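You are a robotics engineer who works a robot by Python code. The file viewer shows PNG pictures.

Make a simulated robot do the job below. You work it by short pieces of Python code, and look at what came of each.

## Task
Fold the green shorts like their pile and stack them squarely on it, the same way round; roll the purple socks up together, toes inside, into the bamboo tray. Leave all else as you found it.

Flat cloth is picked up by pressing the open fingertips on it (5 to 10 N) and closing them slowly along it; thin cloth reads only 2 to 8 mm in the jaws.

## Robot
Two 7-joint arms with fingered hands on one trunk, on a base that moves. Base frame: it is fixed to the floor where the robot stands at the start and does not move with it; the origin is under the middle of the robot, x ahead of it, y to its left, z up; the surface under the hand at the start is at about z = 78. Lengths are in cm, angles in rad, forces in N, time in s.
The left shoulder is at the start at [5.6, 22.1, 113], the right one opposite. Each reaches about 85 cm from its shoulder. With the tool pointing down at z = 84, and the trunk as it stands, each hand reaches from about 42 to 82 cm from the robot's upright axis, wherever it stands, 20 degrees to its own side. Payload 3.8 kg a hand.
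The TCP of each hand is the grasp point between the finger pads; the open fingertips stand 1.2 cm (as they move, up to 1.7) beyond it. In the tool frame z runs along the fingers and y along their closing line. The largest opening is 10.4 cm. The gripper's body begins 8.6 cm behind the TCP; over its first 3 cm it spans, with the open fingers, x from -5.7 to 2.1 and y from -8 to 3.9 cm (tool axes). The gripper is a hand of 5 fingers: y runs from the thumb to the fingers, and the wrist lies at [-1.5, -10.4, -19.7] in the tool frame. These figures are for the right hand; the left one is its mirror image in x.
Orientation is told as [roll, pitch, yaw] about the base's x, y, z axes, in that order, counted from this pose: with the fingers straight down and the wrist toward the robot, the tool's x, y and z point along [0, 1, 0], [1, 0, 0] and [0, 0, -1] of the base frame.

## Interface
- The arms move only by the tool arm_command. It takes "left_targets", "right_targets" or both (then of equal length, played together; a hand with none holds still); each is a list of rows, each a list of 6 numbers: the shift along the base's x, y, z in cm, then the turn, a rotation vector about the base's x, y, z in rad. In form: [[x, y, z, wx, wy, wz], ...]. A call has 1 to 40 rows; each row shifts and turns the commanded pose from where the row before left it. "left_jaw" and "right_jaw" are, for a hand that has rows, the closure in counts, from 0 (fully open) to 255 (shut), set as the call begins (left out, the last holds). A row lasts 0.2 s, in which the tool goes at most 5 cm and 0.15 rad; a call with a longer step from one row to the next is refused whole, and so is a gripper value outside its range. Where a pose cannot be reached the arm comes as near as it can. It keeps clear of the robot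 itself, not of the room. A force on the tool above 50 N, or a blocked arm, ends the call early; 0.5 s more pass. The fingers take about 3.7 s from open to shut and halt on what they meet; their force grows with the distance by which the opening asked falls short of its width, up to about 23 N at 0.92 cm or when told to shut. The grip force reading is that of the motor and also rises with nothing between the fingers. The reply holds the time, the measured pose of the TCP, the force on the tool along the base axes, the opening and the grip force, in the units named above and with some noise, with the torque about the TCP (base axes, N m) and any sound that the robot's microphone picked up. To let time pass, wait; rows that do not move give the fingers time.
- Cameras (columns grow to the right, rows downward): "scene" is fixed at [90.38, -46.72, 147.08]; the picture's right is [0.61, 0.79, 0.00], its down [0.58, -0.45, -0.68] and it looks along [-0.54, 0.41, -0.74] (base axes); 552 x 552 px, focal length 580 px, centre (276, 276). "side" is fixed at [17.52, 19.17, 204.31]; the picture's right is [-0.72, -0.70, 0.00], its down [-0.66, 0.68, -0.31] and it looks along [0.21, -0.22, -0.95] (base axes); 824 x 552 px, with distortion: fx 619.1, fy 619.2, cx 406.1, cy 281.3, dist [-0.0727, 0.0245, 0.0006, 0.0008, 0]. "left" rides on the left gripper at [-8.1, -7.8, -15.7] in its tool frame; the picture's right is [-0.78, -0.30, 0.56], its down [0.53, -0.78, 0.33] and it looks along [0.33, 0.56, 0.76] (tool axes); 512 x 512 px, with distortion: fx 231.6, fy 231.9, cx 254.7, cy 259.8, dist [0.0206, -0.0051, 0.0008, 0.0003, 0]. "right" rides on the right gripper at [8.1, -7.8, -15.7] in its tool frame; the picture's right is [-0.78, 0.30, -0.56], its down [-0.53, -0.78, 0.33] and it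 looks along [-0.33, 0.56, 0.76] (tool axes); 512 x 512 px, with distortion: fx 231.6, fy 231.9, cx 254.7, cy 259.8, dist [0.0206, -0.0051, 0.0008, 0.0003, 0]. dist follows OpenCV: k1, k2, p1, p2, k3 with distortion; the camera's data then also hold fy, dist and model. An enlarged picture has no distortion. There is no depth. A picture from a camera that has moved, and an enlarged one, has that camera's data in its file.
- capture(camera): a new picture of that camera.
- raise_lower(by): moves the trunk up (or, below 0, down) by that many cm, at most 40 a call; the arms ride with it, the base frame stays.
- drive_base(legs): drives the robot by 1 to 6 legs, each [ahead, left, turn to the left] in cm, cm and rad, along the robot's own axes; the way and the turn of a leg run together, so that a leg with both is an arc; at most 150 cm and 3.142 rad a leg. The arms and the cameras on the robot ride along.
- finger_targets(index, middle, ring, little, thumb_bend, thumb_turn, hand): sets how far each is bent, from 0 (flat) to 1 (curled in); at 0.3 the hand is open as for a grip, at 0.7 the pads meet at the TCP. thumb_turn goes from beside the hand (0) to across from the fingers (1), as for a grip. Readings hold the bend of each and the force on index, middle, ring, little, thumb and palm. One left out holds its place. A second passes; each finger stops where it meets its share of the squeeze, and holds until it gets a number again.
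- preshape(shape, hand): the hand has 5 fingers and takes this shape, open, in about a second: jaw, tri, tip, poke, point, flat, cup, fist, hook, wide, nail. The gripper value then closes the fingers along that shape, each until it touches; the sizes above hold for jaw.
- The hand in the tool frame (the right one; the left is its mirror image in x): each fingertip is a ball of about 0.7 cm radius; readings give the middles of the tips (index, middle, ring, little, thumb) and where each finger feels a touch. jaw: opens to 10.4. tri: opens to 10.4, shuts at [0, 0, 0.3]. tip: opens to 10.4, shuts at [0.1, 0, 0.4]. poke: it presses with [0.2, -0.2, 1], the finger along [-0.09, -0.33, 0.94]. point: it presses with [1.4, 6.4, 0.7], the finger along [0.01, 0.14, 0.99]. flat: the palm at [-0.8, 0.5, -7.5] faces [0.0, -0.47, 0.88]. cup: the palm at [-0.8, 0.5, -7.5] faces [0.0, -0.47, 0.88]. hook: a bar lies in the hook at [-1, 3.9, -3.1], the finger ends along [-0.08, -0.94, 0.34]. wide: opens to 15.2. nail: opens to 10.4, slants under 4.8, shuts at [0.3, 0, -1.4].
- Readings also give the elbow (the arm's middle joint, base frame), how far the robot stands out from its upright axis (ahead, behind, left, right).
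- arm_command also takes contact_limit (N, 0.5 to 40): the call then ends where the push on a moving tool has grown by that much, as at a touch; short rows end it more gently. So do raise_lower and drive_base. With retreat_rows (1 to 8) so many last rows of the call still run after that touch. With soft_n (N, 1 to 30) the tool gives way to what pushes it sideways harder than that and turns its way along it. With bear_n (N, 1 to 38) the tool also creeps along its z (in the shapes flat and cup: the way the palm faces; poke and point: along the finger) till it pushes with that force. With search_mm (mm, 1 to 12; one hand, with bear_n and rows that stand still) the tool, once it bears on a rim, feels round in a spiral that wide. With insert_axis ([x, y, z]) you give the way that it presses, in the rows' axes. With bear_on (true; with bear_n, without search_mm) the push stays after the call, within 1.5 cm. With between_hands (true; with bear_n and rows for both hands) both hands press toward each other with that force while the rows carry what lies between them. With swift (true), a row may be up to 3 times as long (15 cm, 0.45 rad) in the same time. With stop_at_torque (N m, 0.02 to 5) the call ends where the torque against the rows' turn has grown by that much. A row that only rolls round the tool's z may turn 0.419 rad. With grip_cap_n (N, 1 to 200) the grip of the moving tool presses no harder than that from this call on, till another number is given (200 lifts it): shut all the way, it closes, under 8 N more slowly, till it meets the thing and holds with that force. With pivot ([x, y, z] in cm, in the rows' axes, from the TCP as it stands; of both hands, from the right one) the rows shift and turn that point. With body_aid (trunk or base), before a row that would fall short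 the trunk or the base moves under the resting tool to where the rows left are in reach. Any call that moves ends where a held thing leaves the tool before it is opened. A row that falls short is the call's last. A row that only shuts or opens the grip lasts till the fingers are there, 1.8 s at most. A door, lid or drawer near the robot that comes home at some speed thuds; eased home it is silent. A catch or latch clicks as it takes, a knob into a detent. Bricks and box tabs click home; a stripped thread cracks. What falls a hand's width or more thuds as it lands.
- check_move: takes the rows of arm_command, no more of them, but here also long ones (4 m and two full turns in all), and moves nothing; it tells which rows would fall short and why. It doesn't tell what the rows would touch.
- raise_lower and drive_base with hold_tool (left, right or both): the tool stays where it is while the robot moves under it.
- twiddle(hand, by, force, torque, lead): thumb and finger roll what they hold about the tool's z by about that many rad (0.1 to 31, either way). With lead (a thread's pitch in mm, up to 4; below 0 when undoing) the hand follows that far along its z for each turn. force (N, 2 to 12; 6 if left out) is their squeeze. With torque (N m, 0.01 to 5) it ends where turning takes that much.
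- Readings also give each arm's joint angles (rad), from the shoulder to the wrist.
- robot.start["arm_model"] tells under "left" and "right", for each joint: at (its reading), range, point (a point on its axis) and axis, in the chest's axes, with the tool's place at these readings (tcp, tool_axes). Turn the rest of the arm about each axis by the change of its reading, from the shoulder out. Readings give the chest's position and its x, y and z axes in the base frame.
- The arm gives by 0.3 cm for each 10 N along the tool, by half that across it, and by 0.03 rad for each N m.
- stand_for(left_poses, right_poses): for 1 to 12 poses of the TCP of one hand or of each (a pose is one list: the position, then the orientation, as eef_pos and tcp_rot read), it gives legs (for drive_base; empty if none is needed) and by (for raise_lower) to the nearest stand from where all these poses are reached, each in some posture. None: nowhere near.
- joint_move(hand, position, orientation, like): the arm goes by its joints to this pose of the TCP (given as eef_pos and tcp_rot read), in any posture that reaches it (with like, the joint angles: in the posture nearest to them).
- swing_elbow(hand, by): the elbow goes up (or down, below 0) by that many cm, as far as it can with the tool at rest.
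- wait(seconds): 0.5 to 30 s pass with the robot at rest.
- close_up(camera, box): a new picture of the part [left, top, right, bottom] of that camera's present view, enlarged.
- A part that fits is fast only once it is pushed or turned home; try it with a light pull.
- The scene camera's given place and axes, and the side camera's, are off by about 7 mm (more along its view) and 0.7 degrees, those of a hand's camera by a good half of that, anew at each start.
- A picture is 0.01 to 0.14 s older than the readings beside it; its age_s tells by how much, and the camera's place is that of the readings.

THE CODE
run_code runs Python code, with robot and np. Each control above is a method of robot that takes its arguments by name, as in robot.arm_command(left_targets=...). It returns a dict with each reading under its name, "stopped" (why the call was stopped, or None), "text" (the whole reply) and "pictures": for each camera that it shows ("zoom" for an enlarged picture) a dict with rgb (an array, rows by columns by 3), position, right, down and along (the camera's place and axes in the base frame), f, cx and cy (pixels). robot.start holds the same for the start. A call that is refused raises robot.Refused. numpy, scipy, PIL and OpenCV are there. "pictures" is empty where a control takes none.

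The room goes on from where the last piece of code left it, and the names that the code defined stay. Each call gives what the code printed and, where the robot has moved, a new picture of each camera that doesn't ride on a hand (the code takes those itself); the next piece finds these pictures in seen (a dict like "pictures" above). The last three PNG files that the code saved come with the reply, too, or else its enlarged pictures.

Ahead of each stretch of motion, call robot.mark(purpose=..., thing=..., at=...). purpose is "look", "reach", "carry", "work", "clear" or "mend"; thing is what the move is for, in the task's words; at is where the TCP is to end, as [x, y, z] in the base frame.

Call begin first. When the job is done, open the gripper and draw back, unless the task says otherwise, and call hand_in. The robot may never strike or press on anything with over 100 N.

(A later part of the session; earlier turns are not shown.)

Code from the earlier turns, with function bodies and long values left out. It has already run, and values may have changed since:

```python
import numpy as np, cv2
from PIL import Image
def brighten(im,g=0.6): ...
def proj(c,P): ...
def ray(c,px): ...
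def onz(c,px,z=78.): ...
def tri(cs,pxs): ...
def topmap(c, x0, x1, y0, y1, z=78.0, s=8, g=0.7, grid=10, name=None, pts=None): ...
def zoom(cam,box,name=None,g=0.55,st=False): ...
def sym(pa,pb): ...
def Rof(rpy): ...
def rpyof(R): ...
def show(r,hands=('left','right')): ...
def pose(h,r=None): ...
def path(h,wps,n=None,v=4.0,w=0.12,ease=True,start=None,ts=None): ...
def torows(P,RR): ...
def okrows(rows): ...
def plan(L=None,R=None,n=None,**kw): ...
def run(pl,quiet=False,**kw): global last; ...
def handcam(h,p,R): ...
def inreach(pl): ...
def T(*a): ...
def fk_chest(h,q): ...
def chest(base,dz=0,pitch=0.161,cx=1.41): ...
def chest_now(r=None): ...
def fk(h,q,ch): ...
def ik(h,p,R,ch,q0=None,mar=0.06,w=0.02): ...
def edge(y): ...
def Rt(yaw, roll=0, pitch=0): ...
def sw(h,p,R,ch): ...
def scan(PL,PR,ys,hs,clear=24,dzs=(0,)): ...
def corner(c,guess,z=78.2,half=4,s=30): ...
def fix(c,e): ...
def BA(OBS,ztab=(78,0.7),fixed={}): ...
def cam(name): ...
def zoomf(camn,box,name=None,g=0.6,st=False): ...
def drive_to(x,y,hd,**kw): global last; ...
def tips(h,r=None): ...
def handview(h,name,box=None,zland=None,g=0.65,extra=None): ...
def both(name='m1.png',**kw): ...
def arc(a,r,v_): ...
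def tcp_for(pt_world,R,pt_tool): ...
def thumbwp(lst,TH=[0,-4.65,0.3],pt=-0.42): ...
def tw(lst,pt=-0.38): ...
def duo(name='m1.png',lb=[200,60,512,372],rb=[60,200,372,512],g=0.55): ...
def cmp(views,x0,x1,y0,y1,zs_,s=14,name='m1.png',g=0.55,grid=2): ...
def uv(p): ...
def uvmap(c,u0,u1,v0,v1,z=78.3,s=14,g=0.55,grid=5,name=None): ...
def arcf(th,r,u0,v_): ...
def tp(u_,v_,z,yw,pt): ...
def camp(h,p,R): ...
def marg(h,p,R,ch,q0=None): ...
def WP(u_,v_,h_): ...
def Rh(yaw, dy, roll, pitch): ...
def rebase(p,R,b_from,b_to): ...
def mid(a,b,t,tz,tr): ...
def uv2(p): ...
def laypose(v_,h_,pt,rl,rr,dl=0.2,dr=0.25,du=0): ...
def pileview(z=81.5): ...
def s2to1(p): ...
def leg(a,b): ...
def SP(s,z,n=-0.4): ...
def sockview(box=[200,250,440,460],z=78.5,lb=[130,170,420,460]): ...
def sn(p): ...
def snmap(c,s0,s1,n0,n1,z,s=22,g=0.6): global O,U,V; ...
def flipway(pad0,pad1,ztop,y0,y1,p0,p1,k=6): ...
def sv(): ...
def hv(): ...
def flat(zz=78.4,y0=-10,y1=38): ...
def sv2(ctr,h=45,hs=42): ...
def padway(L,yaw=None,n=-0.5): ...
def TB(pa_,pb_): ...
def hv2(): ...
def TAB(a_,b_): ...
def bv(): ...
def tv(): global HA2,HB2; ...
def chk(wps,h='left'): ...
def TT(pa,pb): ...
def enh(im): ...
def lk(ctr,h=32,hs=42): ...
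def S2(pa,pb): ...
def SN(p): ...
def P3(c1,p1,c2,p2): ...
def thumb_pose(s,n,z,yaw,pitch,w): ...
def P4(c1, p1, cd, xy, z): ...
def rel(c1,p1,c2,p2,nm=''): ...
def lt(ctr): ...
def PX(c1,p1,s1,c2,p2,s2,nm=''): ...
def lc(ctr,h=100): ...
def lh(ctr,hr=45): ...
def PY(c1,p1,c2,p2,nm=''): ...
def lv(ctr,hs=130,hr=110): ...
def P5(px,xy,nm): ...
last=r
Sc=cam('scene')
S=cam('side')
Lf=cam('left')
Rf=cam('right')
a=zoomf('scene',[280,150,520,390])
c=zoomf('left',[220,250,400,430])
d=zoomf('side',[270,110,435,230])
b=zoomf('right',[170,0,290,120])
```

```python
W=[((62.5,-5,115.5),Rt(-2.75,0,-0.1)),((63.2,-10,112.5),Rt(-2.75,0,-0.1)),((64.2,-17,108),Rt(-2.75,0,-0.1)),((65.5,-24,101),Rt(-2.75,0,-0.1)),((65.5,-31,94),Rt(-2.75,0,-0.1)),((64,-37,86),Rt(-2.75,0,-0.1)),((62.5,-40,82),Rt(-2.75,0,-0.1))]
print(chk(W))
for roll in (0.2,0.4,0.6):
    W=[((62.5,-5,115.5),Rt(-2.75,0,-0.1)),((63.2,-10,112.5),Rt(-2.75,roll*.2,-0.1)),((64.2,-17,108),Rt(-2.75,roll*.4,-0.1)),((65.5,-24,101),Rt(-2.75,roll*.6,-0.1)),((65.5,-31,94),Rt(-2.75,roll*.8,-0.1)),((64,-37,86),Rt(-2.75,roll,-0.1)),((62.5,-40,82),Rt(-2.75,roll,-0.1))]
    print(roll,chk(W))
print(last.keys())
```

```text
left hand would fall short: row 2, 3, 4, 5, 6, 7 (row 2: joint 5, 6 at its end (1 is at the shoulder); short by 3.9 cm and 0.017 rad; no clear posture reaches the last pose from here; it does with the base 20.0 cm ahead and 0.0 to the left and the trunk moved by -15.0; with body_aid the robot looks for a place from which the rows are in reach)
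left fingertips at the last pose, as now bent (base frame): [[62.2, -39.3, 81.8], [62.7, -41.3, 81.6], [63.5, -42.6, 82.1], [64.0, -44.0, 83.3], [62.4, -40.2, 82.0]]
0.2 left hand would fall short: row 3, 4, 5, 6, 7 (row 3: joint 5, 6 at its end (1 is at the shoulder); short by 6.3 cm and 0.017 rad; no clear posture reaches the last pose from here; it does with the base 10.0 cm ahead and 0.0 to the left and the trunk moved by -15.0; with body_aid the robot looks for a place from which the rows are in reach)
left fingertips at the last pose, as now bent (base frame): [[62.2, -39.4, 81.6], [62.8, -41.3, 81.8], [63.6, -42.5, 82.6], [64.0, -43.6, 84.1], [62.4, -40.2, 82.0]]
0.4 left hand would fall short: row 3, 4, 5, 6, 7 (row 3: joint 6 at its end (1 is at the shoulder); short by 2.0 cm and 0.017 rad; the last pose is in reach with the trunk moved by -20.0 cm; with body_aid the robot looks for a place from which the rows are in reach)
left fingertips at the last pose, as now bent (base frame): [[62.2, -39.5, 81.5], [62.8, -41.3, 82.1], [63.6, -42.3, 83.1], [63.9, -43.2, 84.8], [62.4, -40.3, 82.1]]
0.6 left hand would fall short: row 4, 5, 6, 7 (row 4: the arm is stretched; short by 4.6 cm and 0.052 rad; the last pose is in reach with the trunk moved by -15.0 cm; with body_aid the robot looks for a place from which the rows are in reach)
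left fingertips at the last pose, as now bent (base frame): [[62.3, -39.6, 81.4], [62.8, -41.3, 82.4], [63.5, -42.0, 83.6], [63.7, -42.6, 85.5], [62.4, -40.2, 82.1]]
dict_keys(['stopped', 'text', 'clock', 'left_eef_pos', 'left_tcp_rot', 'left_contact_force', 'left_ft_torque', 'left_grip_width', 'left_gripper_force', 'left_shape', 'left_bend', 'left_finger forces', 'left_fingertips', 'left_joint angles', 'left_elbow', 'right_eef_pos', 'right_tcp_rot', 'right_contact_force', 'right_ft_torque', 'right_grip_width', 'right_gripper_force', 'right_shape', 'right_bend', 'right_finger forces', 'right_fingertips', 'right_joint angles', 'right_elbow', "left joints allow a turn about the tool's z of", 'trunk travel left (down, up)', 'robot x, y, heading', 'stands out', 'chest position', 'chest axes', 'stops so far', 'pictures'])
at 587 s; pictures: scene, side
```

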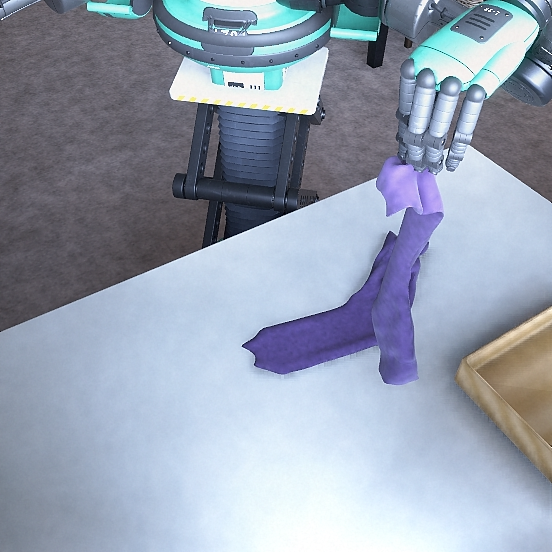

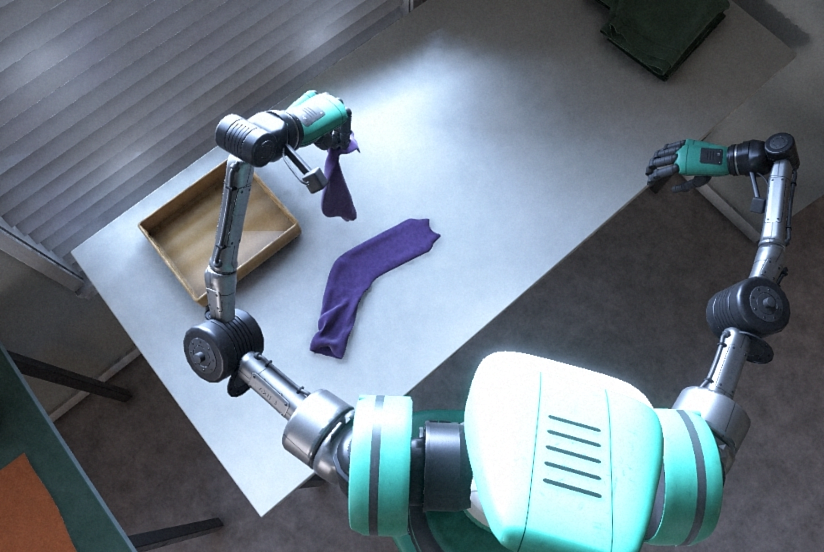

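```python
def short(t): 
    return 'OK' if 'fall short' not in t else t[28:150]
for yw in (-2.0,-2.2,-2.4):
  for roll in (0,0.3,0.5):
    P=[(61,-4,115.5),(64.5,-9,112),(68,-14,107),(71,-19,100),(72,-24,94),(70,-30,87),(68,-33,83)]
    fr=[0.2,0.5,0.8,1,1,1,1]; ys=[yw,yw,yw,yw,yw+0.1,yw+0.2,yw+0.3]
    W=[(p,Rt(y_,roll*f_,-0.2)) for p,f_,y_ in zip(P,fr,ys)]
    print(yw,roll,short(chk(W)))
print(last['robot x, y, heading'],last['trunk travel left (down, up)'],last['chest position'],last['stands out'])
```

```text
-2.0 0 row 5, 6, 7 (row 5: the arm is stretched; short by 7.9 cm and 0.105 rad; the last pose is in reach with the trunk moved by
-2.0 0.3 OK
-2.0 0.5 OK
-2.2 0 row 4, 5, 6, 7 (row 4: the arm is stretched; short by 6.3 cm and 0.0 rad; the last pose is in reach with the trunk moved b
-2.2 0.3 OK
-2.2 0.5 OK
-2.4 0 row 3, 4, 5, 6, 7 (row 3: joint 6 at its end (1 is at the shoulder); short by 2.9 cm and 0.0 rad; the last pose is in reac
-2.4 0.3 row 5, 6, 7 (row 5: the arm is stretched; short by 7.0 cm and 0.087 rad; the last pose is in reach with the trunk moved by
-2.4 0.5 OK
[2.77, 11.62, -0.835] [-20.7, 24.9] [3.86, 9.61, 113.3] [69.0, 35.0, 53.0, 55.0]
at 587 s; pictures: scene, side
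```

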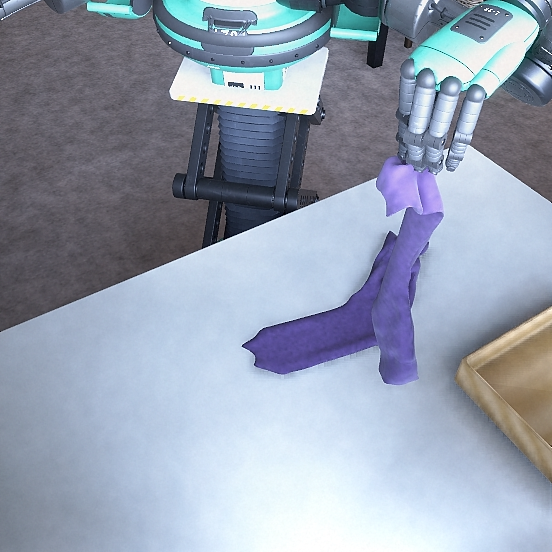

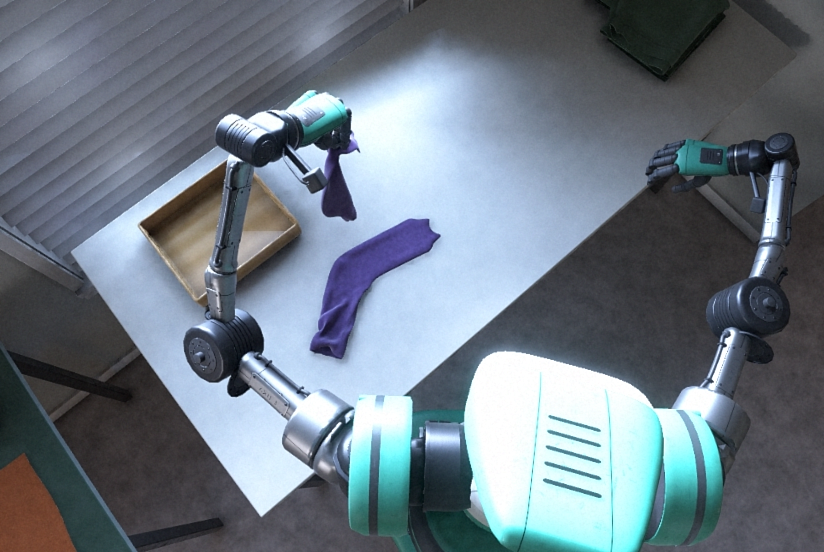

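```python
robot.mark(purpose='mend',thing='purple sock: lay it flat beside its mate to take it by the cuff',at=[69,-33,82.5])
pl=plan(L=[(np.array([60.5,-5,115.4]),Rt(-2.35,0.1,-0.2))],v=2.5,w=0.11)
if inreach(pl):
    run(pl)
    a=zoomf('scene',[280,150,520,390]); c=zoomf('left',[220,250,420,450]); d=zoomf('side',[260,120,425,280-50]); b=zoomf('right',[160,0,280,120])
    Image.fromarray(np.hstack([cv2.resize(brighten(a['rgb'],0.7),(800,800)),cv2.resize(brighten(c['rgb'],0.55),(800,800))])).save('m1.png')
    Image.fromarray(np.hstack([cv2.resize(brighten(d['rgb'],0.5),(1050,700)),cv2.resize(brighten(b['rgb'],0.55),(700,700))])).save('m2.png')
```

```text
t 589.9 stopped None base [2.77, 11.62, -0.835]
left pos [60.54, -5.06, 115.43] rot [0.094, -0.201, -2.349] F [-0.4, 0.2, -0.1] w 0.0 gf 23.1 ff [0.0, 0.0, 0.1, 0.0, 0.0, 0.1]
   q [1.546, 0.941, -0.567, 1.237, 1.977, -1.908, -1.002] elbow [52.11, 23.11, 111.81]
at 590 s; pictures: scene, side, m1.png, m2.png
```

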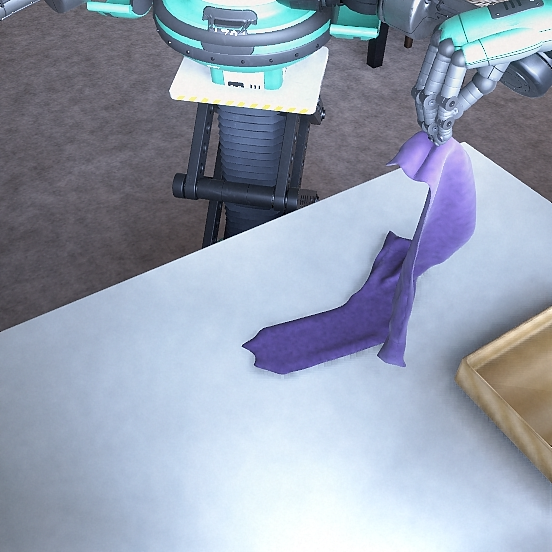

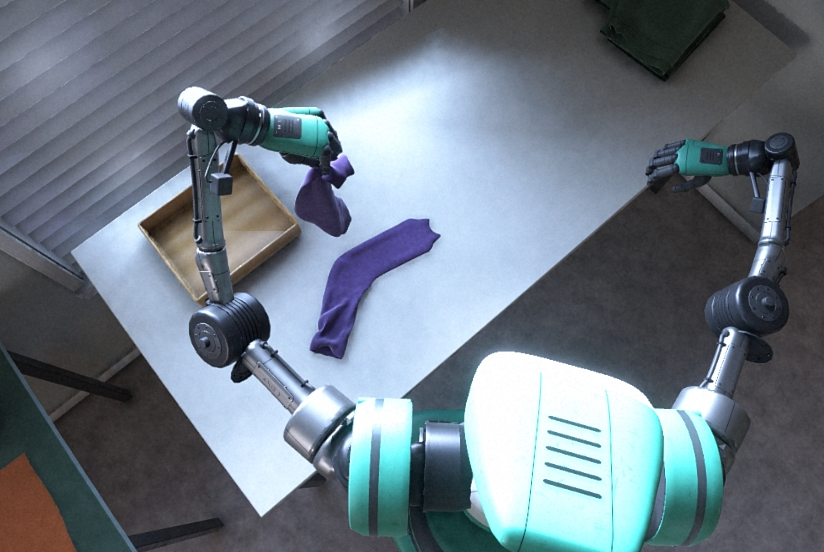

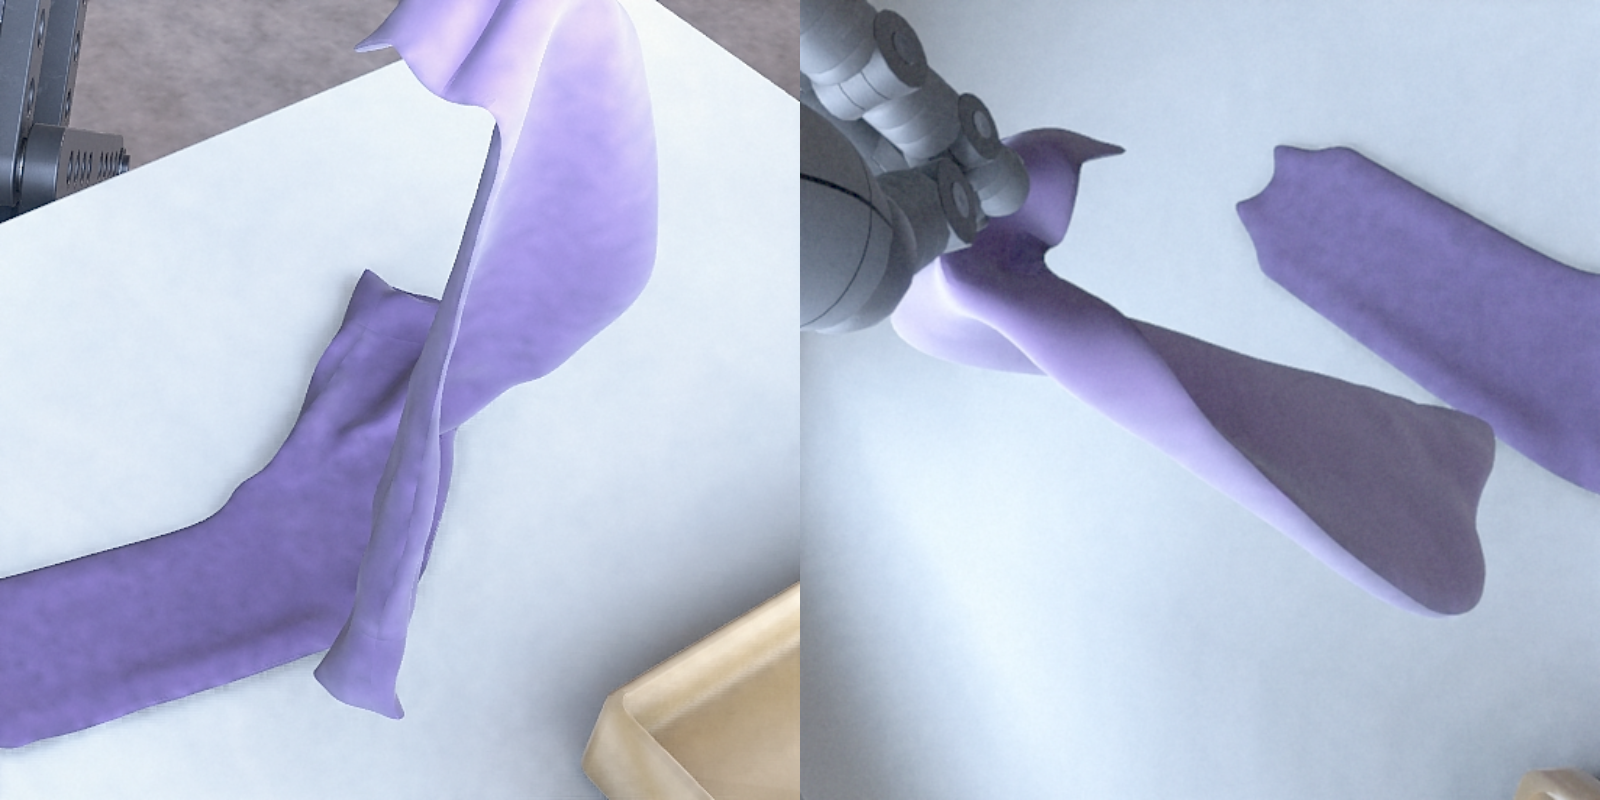

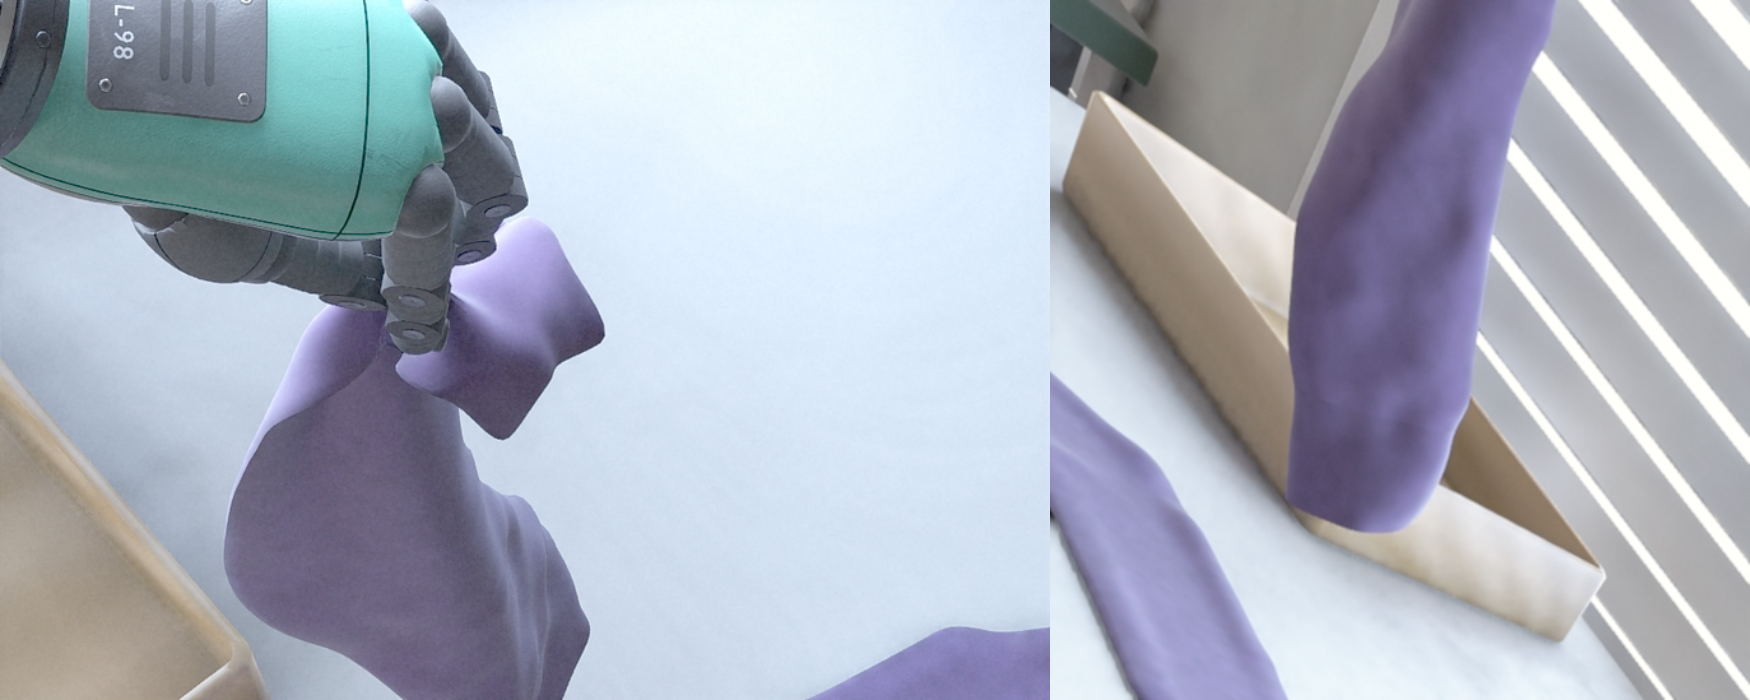

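```python
for p1,p2,nm in [((315,675),(240,500),'L-L'),((403,715),(360,528),'R-R'),((315,675),(360,528),'L-R'),((403,715),(240,500),'R-L'),((403,715),(398,462),'R-R2')]:
    PX(a,p1,800,b,p2,700,nm)
d2=zoomf('side',[260,150,410,250])
Rf=cam('right')
Image.fromarray(np.hstack([cv2.resize(brighten(d2['rgb'],0.5),(1050,700)),cv2.resize(brighten(zoomf('right',[110,0,330,220])['rgb'],0.55),(700,700))])).save('m1.png')
PX(a,(645,290),800,d,(228,570),1050,'heel')
PX(a,(645,290),800,c,(660,613),800,'heel')
```

```text
L-L [60.9 -8.2 81. ] s 27.7 n -4.1 [[5.0, -14.0], [6.0, 18.0]]
R-R [66.  -9.1 83.2] s 26.0 n 0.8 [[-1.0, 3.0], [-1.0, -3.0]]
L-R [ 63.1 -11.4  84.2] s 29.4 n -0.6 [[-2.0, 5.0], [-2.0, -6.0]]
R-L [63.9 -5.7 79.7] s 24.1 n -2.7 [[6.0, -17.0], [7.0, 20.0]]
R-R2 [66.5 -9.8 85.8] s 26.4 n 1.6 [[4.0, -13.0], [4.0, 14.0]]
heel [6.480e+01 1.000e-01 1.003e+02] s 18.6 n -4.7 [[-1.0, -0.0], [-2.0, -0.0]]
heel [64.5  0.9 99.6] s 18.0 n -5.4 [[0.0, 0.0], [-0.0, -0.0]]
at 590 s; pictures: m1.png
```

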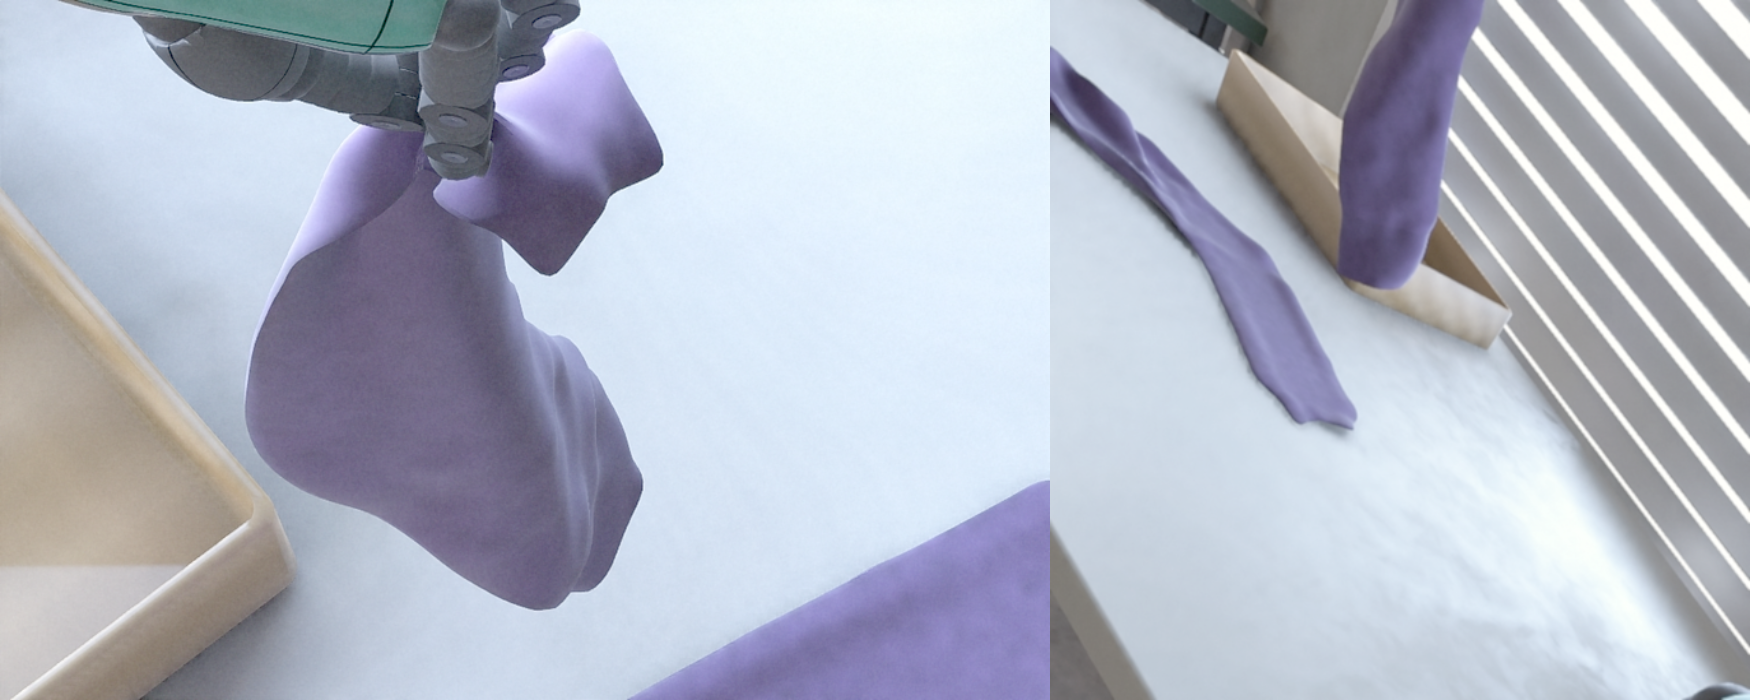

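```python
def pmask(c_):
    r=c_['rgb'].astype(float)+1
    g=r[...,1]; m=((r[...,2]-g)/(r.sum(-1)/3)>0.2)&((r[...,0]-g)/(r.sum(-1)/3)>0.03)
    return m
cs=[zoomf('scene',[300,130,540,370+0]),zoomf('right',[150,0,280,130]),zoomf('left',[220,250,430,460]),zoomf('side',[260,145,410,245])]
ms=[pmask(c_) for c_ in cs]
Image.fromarray(np.hstack([cv2.resize((m*255).astype(np.uint8),(400,400)) for m in ms])).save('m1.png')
def hull(cs,ms,x0,x1,y0,y1,zs,s=12,dil=3):
    xs=np.arange(x1,x0,-1/s); ys=np.arange(y1,y0,-1/s); X,Y=np.meshgrid(xs,ys,indexing='ij'); ims=[]
    for z in zs:
        P=np.stack([X,Y,np.full_like(X,z)],-1); acc=np.zeros(X.shape)
        for c_,m in zip(cs,ms):
            uv=proj(c_,P).astype(np.float32); mm=cv2.dilate(m.astype(np.uint8),np.ones((dil,dil),np.uint8))
            acc+=cv2.remap(mm,uv[...,0],uv[...,1],cv2.INTER_NEAREST,borderMode=cv2.BORDER_CONSTANT,borderValue=1)
        im=np.stack([(acc==len(cs))*255,(acc>=len(cs)-1)*110,acc*30],-1).astype(np.uint8); im=np.ascontiguousarray(im)
        for x in range(int(np.ceil(x0/5)*5),int(x1),5): cv2.line(im,(0,int((x1-x)*s)),(im.shape[1],int((x1-x)*s)),(90,90,90),1); cv2.putText(im,str(x),(2,int((x1-x)*s)-2),0,0.4,(255,255,255),1)
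        for y in range(int(np.ceil(y0/5)*5),int(y1),5): cv2.line(im,(int((y1-y)*s),0),(int((y1-y)*s),im.shape[0]),(90,90,90),1); cv2.putText(im,str(y),(int((y1-y)*s)+2,im.shape[0]-4),0,0.4,(255,255,255),1)
        cv2.putText(im,'z%.0f'%z,(40,16),0,0.6,(255,255,0),1); ims.append(im)
    return ims
ims=hull(cs,ms,54,72,-16,6,[80,82,84,86,89,92,95,98,101,104],s=14)
Image.fromarray(np.vstack([np.hstack(ims[:5]),np.hstack(ims[5:])])).save('m2.png')
```

```text
at 590 s; pictures: m1.png, m2.png
```

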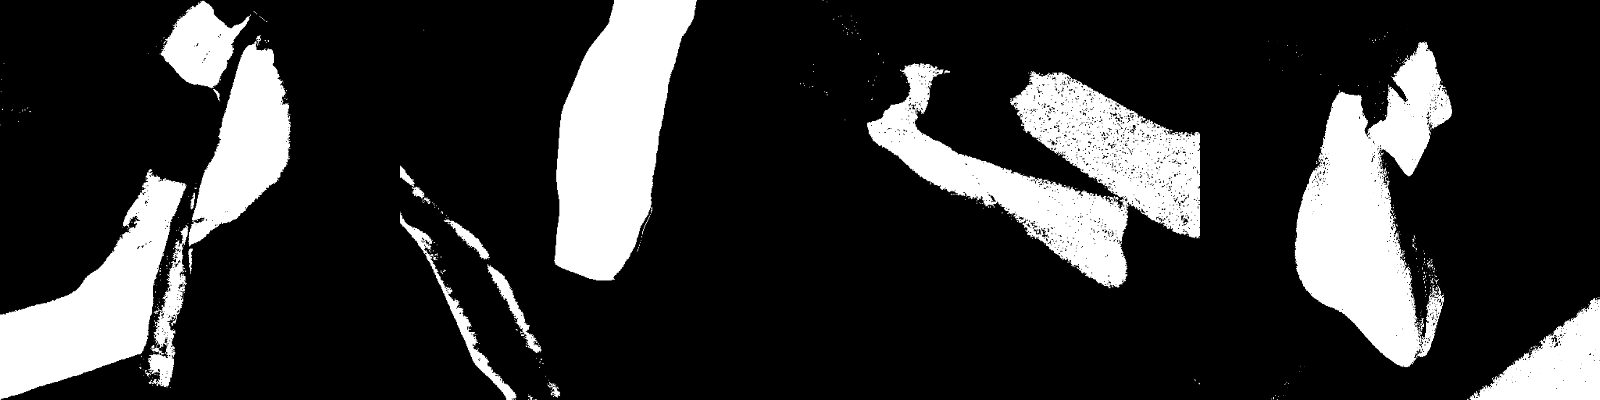

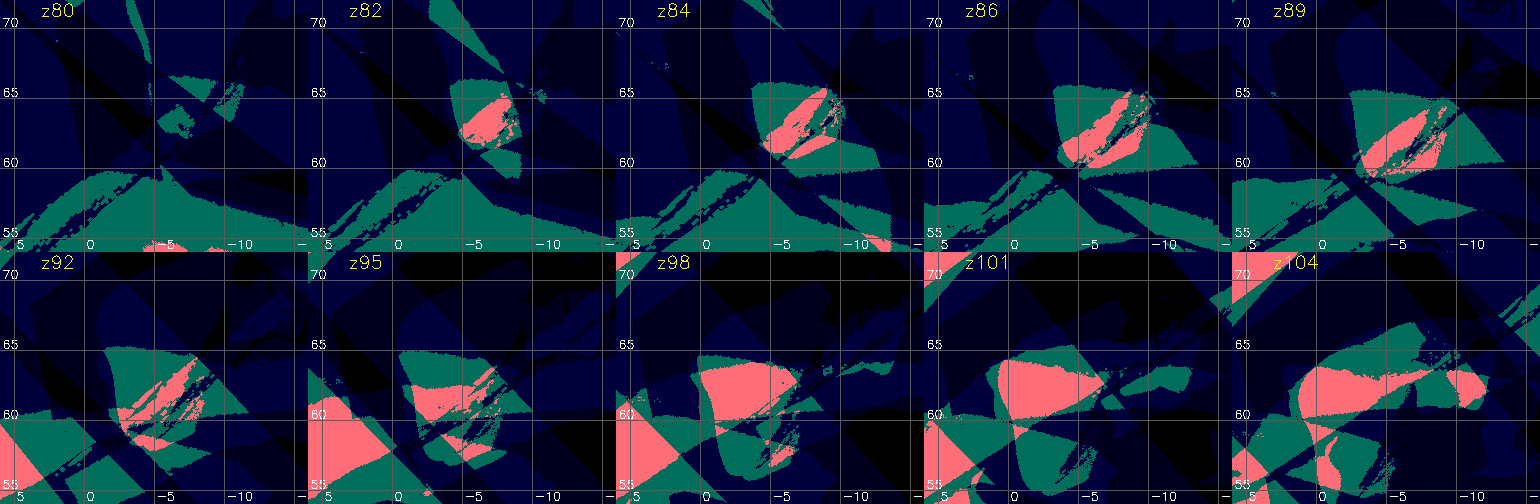

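```python
for yw in (-2.4,-2.6,-2.8):
  for roll in (0,0.3,0.5):
    P=[(52,-20,117),(41,-32,116),(46,-31,111.5),(53,-30,106),(60,-30,99),(65,-31,92),(69,-33,85)]
    ys=[-2.35,yw,yw,yw,yw+0.1,yw+0.3,yw+0.5]
    W=[(p,Rt(y_,roll,-0.1)) for p,y_ in zip(P,ys)]
    print(yw,roll,short(chk(W)))
for ps in (-0.2,0,0.2,0.4,0.6):
    print('grasp',ps,short(chk([((55,-25,100),Rt(-1.2)),((45,-31,90),Rt(ps)),((45,-31,78.5),Rt(ps)),((50,-30,105),Rt(ps-0.2)),((52,-25,117),Rt(ps-0.5))])))
```

```text
-2.4 0 row 5, 6, 7 (row 5: the arm is stretched; short by 4.1 cm and 0.035 rad; the last pose is in reach with the trunk moved by
-2.4 0.3 row 7 (row 7: the arm is stretched; short by 0.7 cm and 0.017 rad; the last pose is in reach with the trunk moved by -10.0
-2.4 0.5 OK
-2.6 0 row 4, 5, 6, 7 (row 4: the arm is stretched; short by 3.2 cm and 0.0 rad; no clear posture reaches the last pose from here
-2.6 0.3 row 7 (row 7: the arm is stretched; short by 6.9 cm and 0.175 rad; the last pose is in reach with the trunk moved by -5.0 
-2.6 0.5 OK
-2.8 0 row 2, 3, 4, 5, 6, 7 (row 2: joint 4 at its end (1 is at the shoulder); short by 1.1 cm and 0.035 rad; no clear posture re
-2.8 0.3 row 5, 6, 7 (row 5: the arm is stretched; short by 1.3 cm and 0.017 rad; the last pose is in reach with the trunk moved by
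-2.8 0.5 row 7 (row 7: the arm is stretched; short by 3.2 cm and 0.07 rad; the last pose is in reach with the trunk moved by -15.0 
grasp -0.2 OK
grasp 0 OK
grasp 0.2 OK
grasp 0.4 OK
grasp 0.6 OK
at 590 s; pictures: scene, side
```

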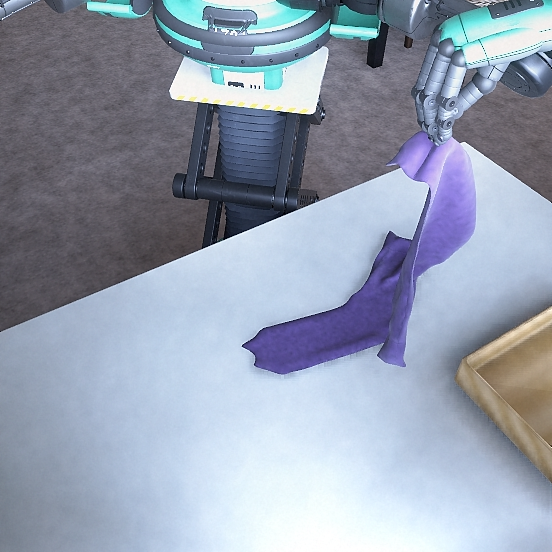

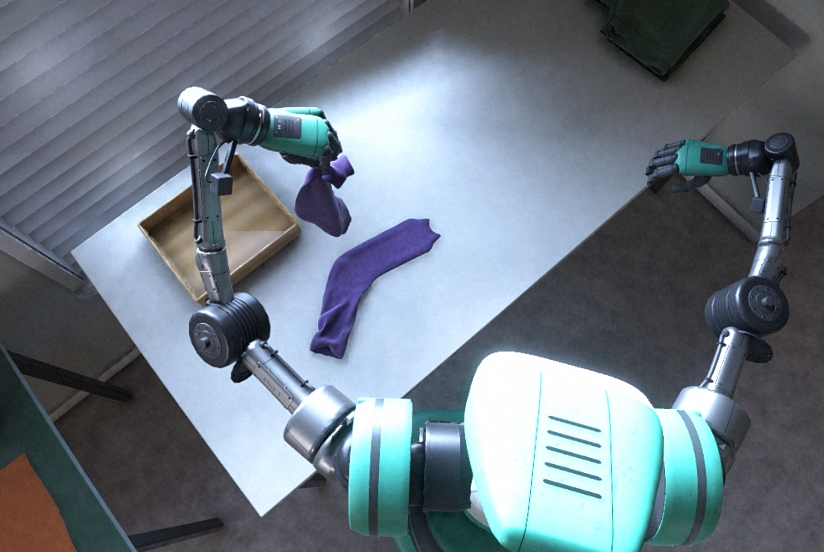

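```python
W1=[((48,-24,117),Rt(-2.37,0.1,-0.2)),((35,-41.5,115.6),Rt(-2.4,0.1,-0.2))]
W2=[((37,-41,113),Rt(-2.42,0.1,-0.2)),((43,-37.5,110),Rt(-2.42,0.15,-0.2)),((50,-33.8,105),Rt(-2.42,0.25,-0.2)),((56,-31.5,99),Rt(-2.42,0.4,-0.15))]
W3=[((61.5,-31.5,92),Rt(-2.4,0.45,-0.1)),((66.5,-33,84),Rt(-2.3,0.5,-0.1))]
print(short(chk(W1+W2+W3)))
for g_ in [(40,-41),(43,-38)]:
  for ps in (0.3,0.5,0.7):
    print('grasp',g_,ps,short(chk([((55,-30,100),Rt(-1.2)),((*g_,90),Rt(ps)),((*g_,78.5),Rt(ps)),((48,-33,105),Rt(ps-0.2)),((52,-25,117),Rt(ps-0.5))])))
```

```text
OK
grasp (40, -41) 0.3 row 2, 3, 4 (row 2: joint 2 at its end (1 is at the shoulder); short by 2.2 cm and 0.157 rad; another posture of the arm r
grasp (40, -41) 0.5 row 2, 3, 4 (row 2: joint 2 at its end (1 is at the shoulder); short by 3.6 cm and 0.279 rad; another posture of the arm r
grasp (40, -41) 0.7 row 2, 3, 4 (row 2: joint 2 at its end (1 is at the shoulder); short by 4.8 cm and 0.436 rad; another posture of the arm r
grasp (43, -38) 0.3 row 3 (row 3: joint 2 at its end (1 is at the shoulder); short by 7.7 cm and 0.0 rad; another posture of the arm reaches t
grasp (43, -38) 0.5 row 2, 3, 4 (row 2: joint 2 at its end (1 is at the shoulder); short by 1.4 cm and 0.14 rad; another posture of the arm re
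grasp (43, -38) 0.7 row 2, 3, 4 (row 2: joint 2 at its end (1 is at the shoulder); short by 2.7 cm and 0.279 rad; another posture of the arm r
at 590 s; pictures: scene, side
```

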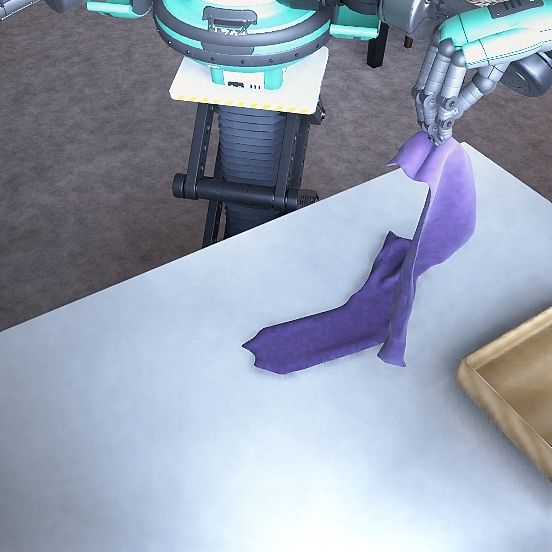

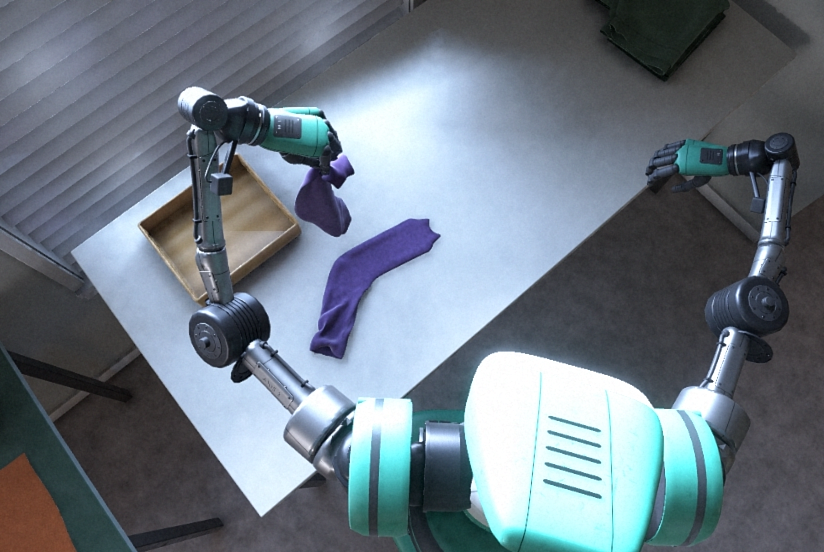

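```python
W1=[((48,-20,117),Rt(-2.45,0.15,-0.2)),((37,-31.5,115.6),Rt(-2.55,0.15,-0.2))]
W2=[((39.5,-31.8,113),Rt(-2.55,0.15,-0.2)),((46,-31,110),Rt(-2.55,0.2,-0.2)),((53.5,-29.8,105),Rt(-2.55,0.3,-0.2)),((60,-29,99),Rt(-2.5,0.42,-0.15))]
W3=[((65,-30.5,92),Rt(-2.4,0.48,-0.1)),((69,-34,84),Rt(-2.25,0.5,-0.1))]
print(short(chk(W1+W2+W3)))
for g_ in [(42,-34),(44,-33),(46,-32)]:
  for ps in (0.0,0.2,0.4):
    print('grasp',g_,ps,short(chk([((55,-30,100),Rt(-1.2)),((*g_,90),Rt(ps)),((*g_,78.5),Rt(ps)),((48,-30,105),Rt(ps-0.2)),((52,-25,117),Rt(ps-0.5))])))
Image.fromarray(np.zeros((8,8,3),np.uint8)).save('m1.png')
```

```text
row 8 (row 8: the arm is stretched; short by 3.0 cm and 0.052 rad; the last pose is in reach with the trunk moved by -15.0
grasp (42, -34) 0.0 OK
grasp (42, -34) 0.2 OK
grasp (42, -34) 0.4 OK
grasp (44, -33) 0.0 OK
grasp (44, -33) 0.2 OK
grasp (44, -33) 0.4 OK
grasp (46, -32) 0.0 OK
grasp (46, -32) 0.2 OK
grasp (46, -32) 0.4 OK
at 590 s; pictures: scene, side, m1.png
```

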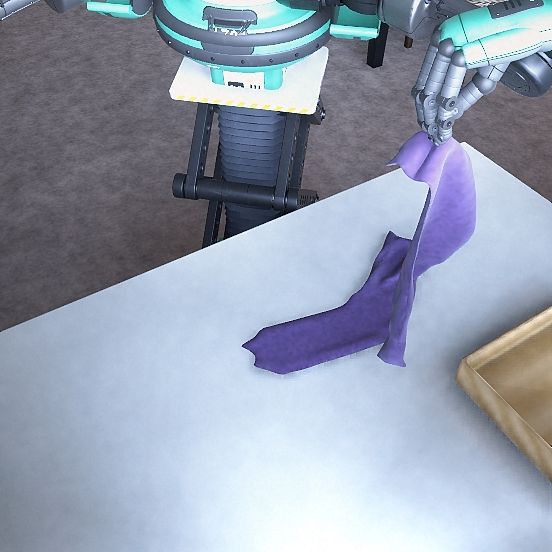

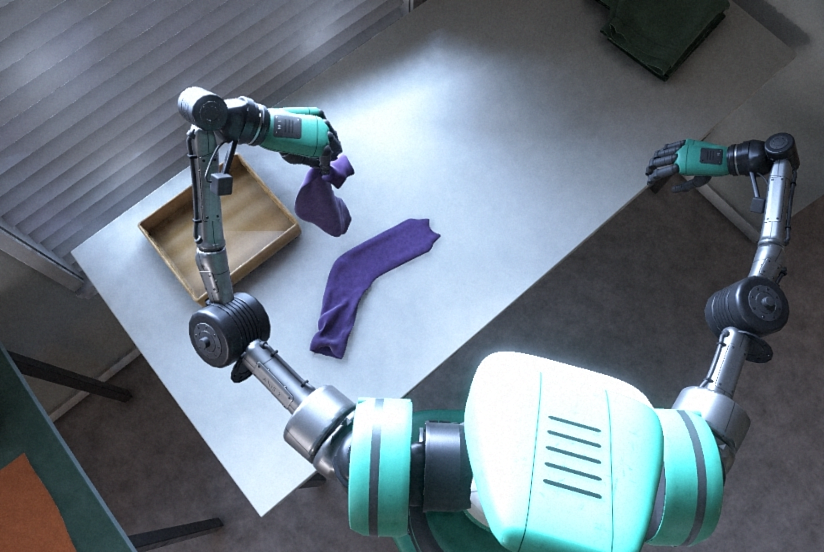

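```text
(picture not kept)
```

```python
A_=lambda W:[(np.array(p,float),R_) for p,R_ in W]
pl=plan(L=A_(W1),v=3.0,w=0.11)
if inreach(pl):
    run(pl)
    pl=plan(L=A_(W2),v=1.8,w=0.1)
    if inreach(pl):
        run(pl)
a=zoomf('scene',[60,140,400,480]); d=zoomf('side',[330,130,555,280]); Lf=cam('left'); Rf=cam('right')
Image.fromarray(np.hstack([cv2.resize(brighten(a['rgb'],0.7),(700,700)),cv2.resize(brighten(d['rgb'],0.5),(1050,700))])).save('m1.png')
Image.fromarray(np.hstack([cv2.resize(brighten(Lf['rgb'],0.55),(700,700)),cv2.resize(brighten(Rf['rgb'],0.55),(700,700))])).save('m2.png')
```

```text
t 594.0 stopped None base [2.77, 11.62, -0.835]
left pos [36.96, -31.47, 115.6] rot [0.153, -0.197, -2.55] F [-0.6, 0.2, -0.4] w 0.0 gf 23.5 ff [0.0, 0.0, 0.1, 0.1, 0.0, 0.0]
   q [1.691, 0.276, -0.819, 1.211, 1.759, -1.543, -0.775] elbow [46.49, 4.3, 113.51]
t 598.9 stopped None base [2.77, 11.62, -0.835]
left pos [60.07, -28.93, 98.97] rot [0.426, -0.152, -2.505] F [0.4, 1.3, -0.2] w 0.0 gf 23.4 ff [0.0, 0.1, 0.0, 0.0, 0.0, 0.0]
   q [1.419, 0.51, -0.761, 0.977, 1.672, -1.377, -1.487] elbow [49.4, 10.91, 106.5]
at 599 s; pictures: scene, side, m1.png, m2.png
```

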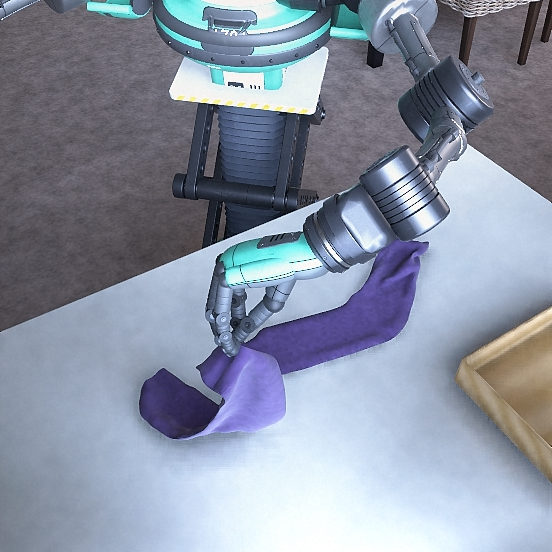

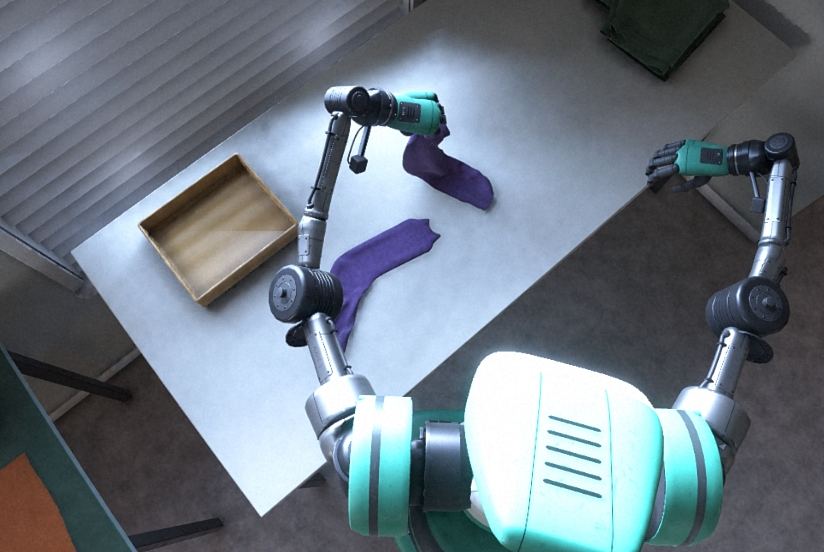

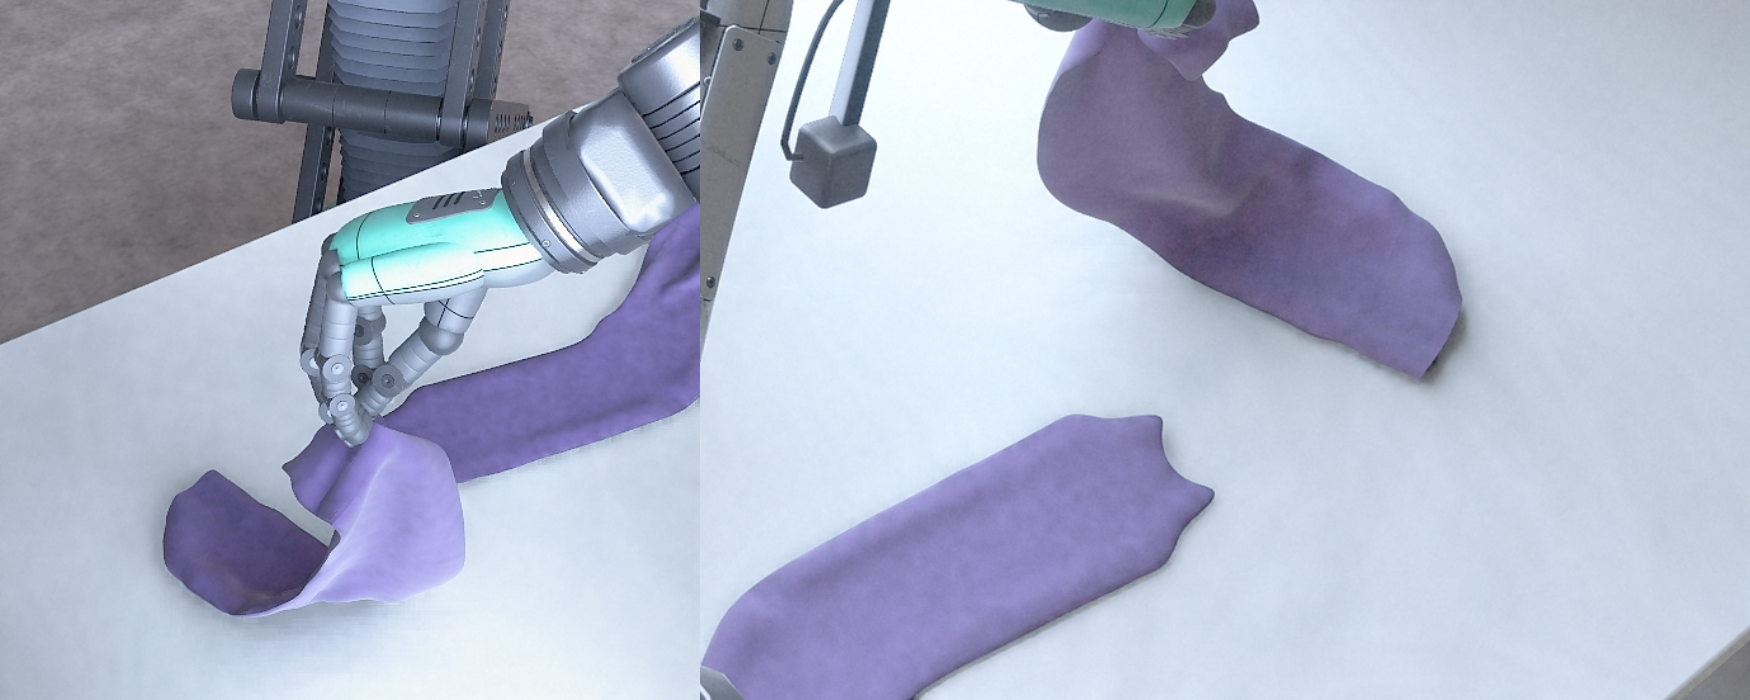

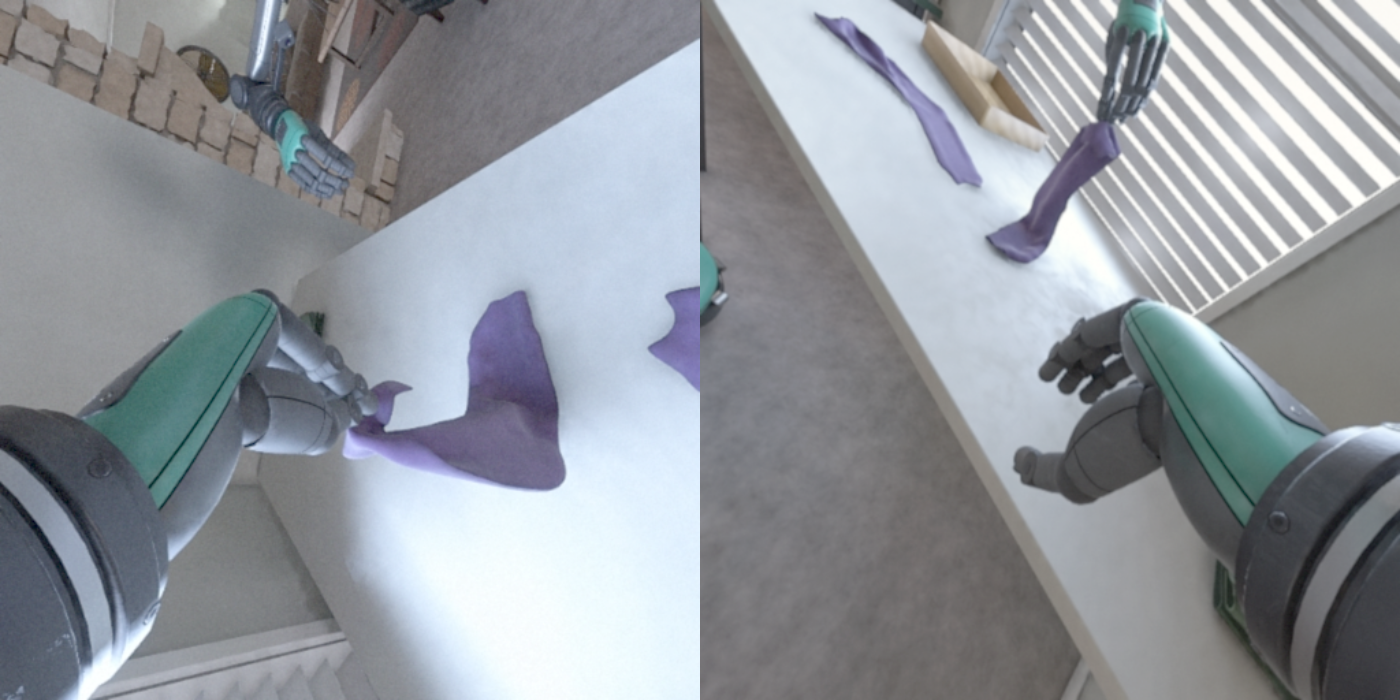

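```python
d=zoomf('side',[410,130,530,230]); tm=topmap(d,38,66,-44,-20,z=78,s=28,grid=2,g=0.5)
b=zoomf('right',[200,140,270,210]); a=zoomf('scene',[125,350,235,460])
Image.fromarray(tm).save('m1.png')
Image.fromarray(np.hstack([cv2.resize(brighten(a['rgb'],0.6),(700,700)),cv2.resize(brighten(b['rgb'],0.5),(700,700))])).save('m2.png')
for e_,yw,ro in [((69,-32.5,83),-2.15,0.5),((70,-33,83),-2.0,0.5),((71,-33,83),-1.9,0.5),((69,-32,83),-2.25,0.6)]:
    print(e_,yw,ro,short(chk([((65.5,-29.5,92),Rt(-2.38,0.48,-0.12)),(e_,Rt(yw,ro,-0.15))])))
```

```text
(69, -32.5, 83) -2.15 0.5 OK
(70, -33, 83) -2.0 0.5 OK
(71, -33, 83) -1.9 0.5 OK
(69, -32, 83) -2.25 0.6 OK
at 599 s; pictures: scene, side, m1.png, m2.png
```

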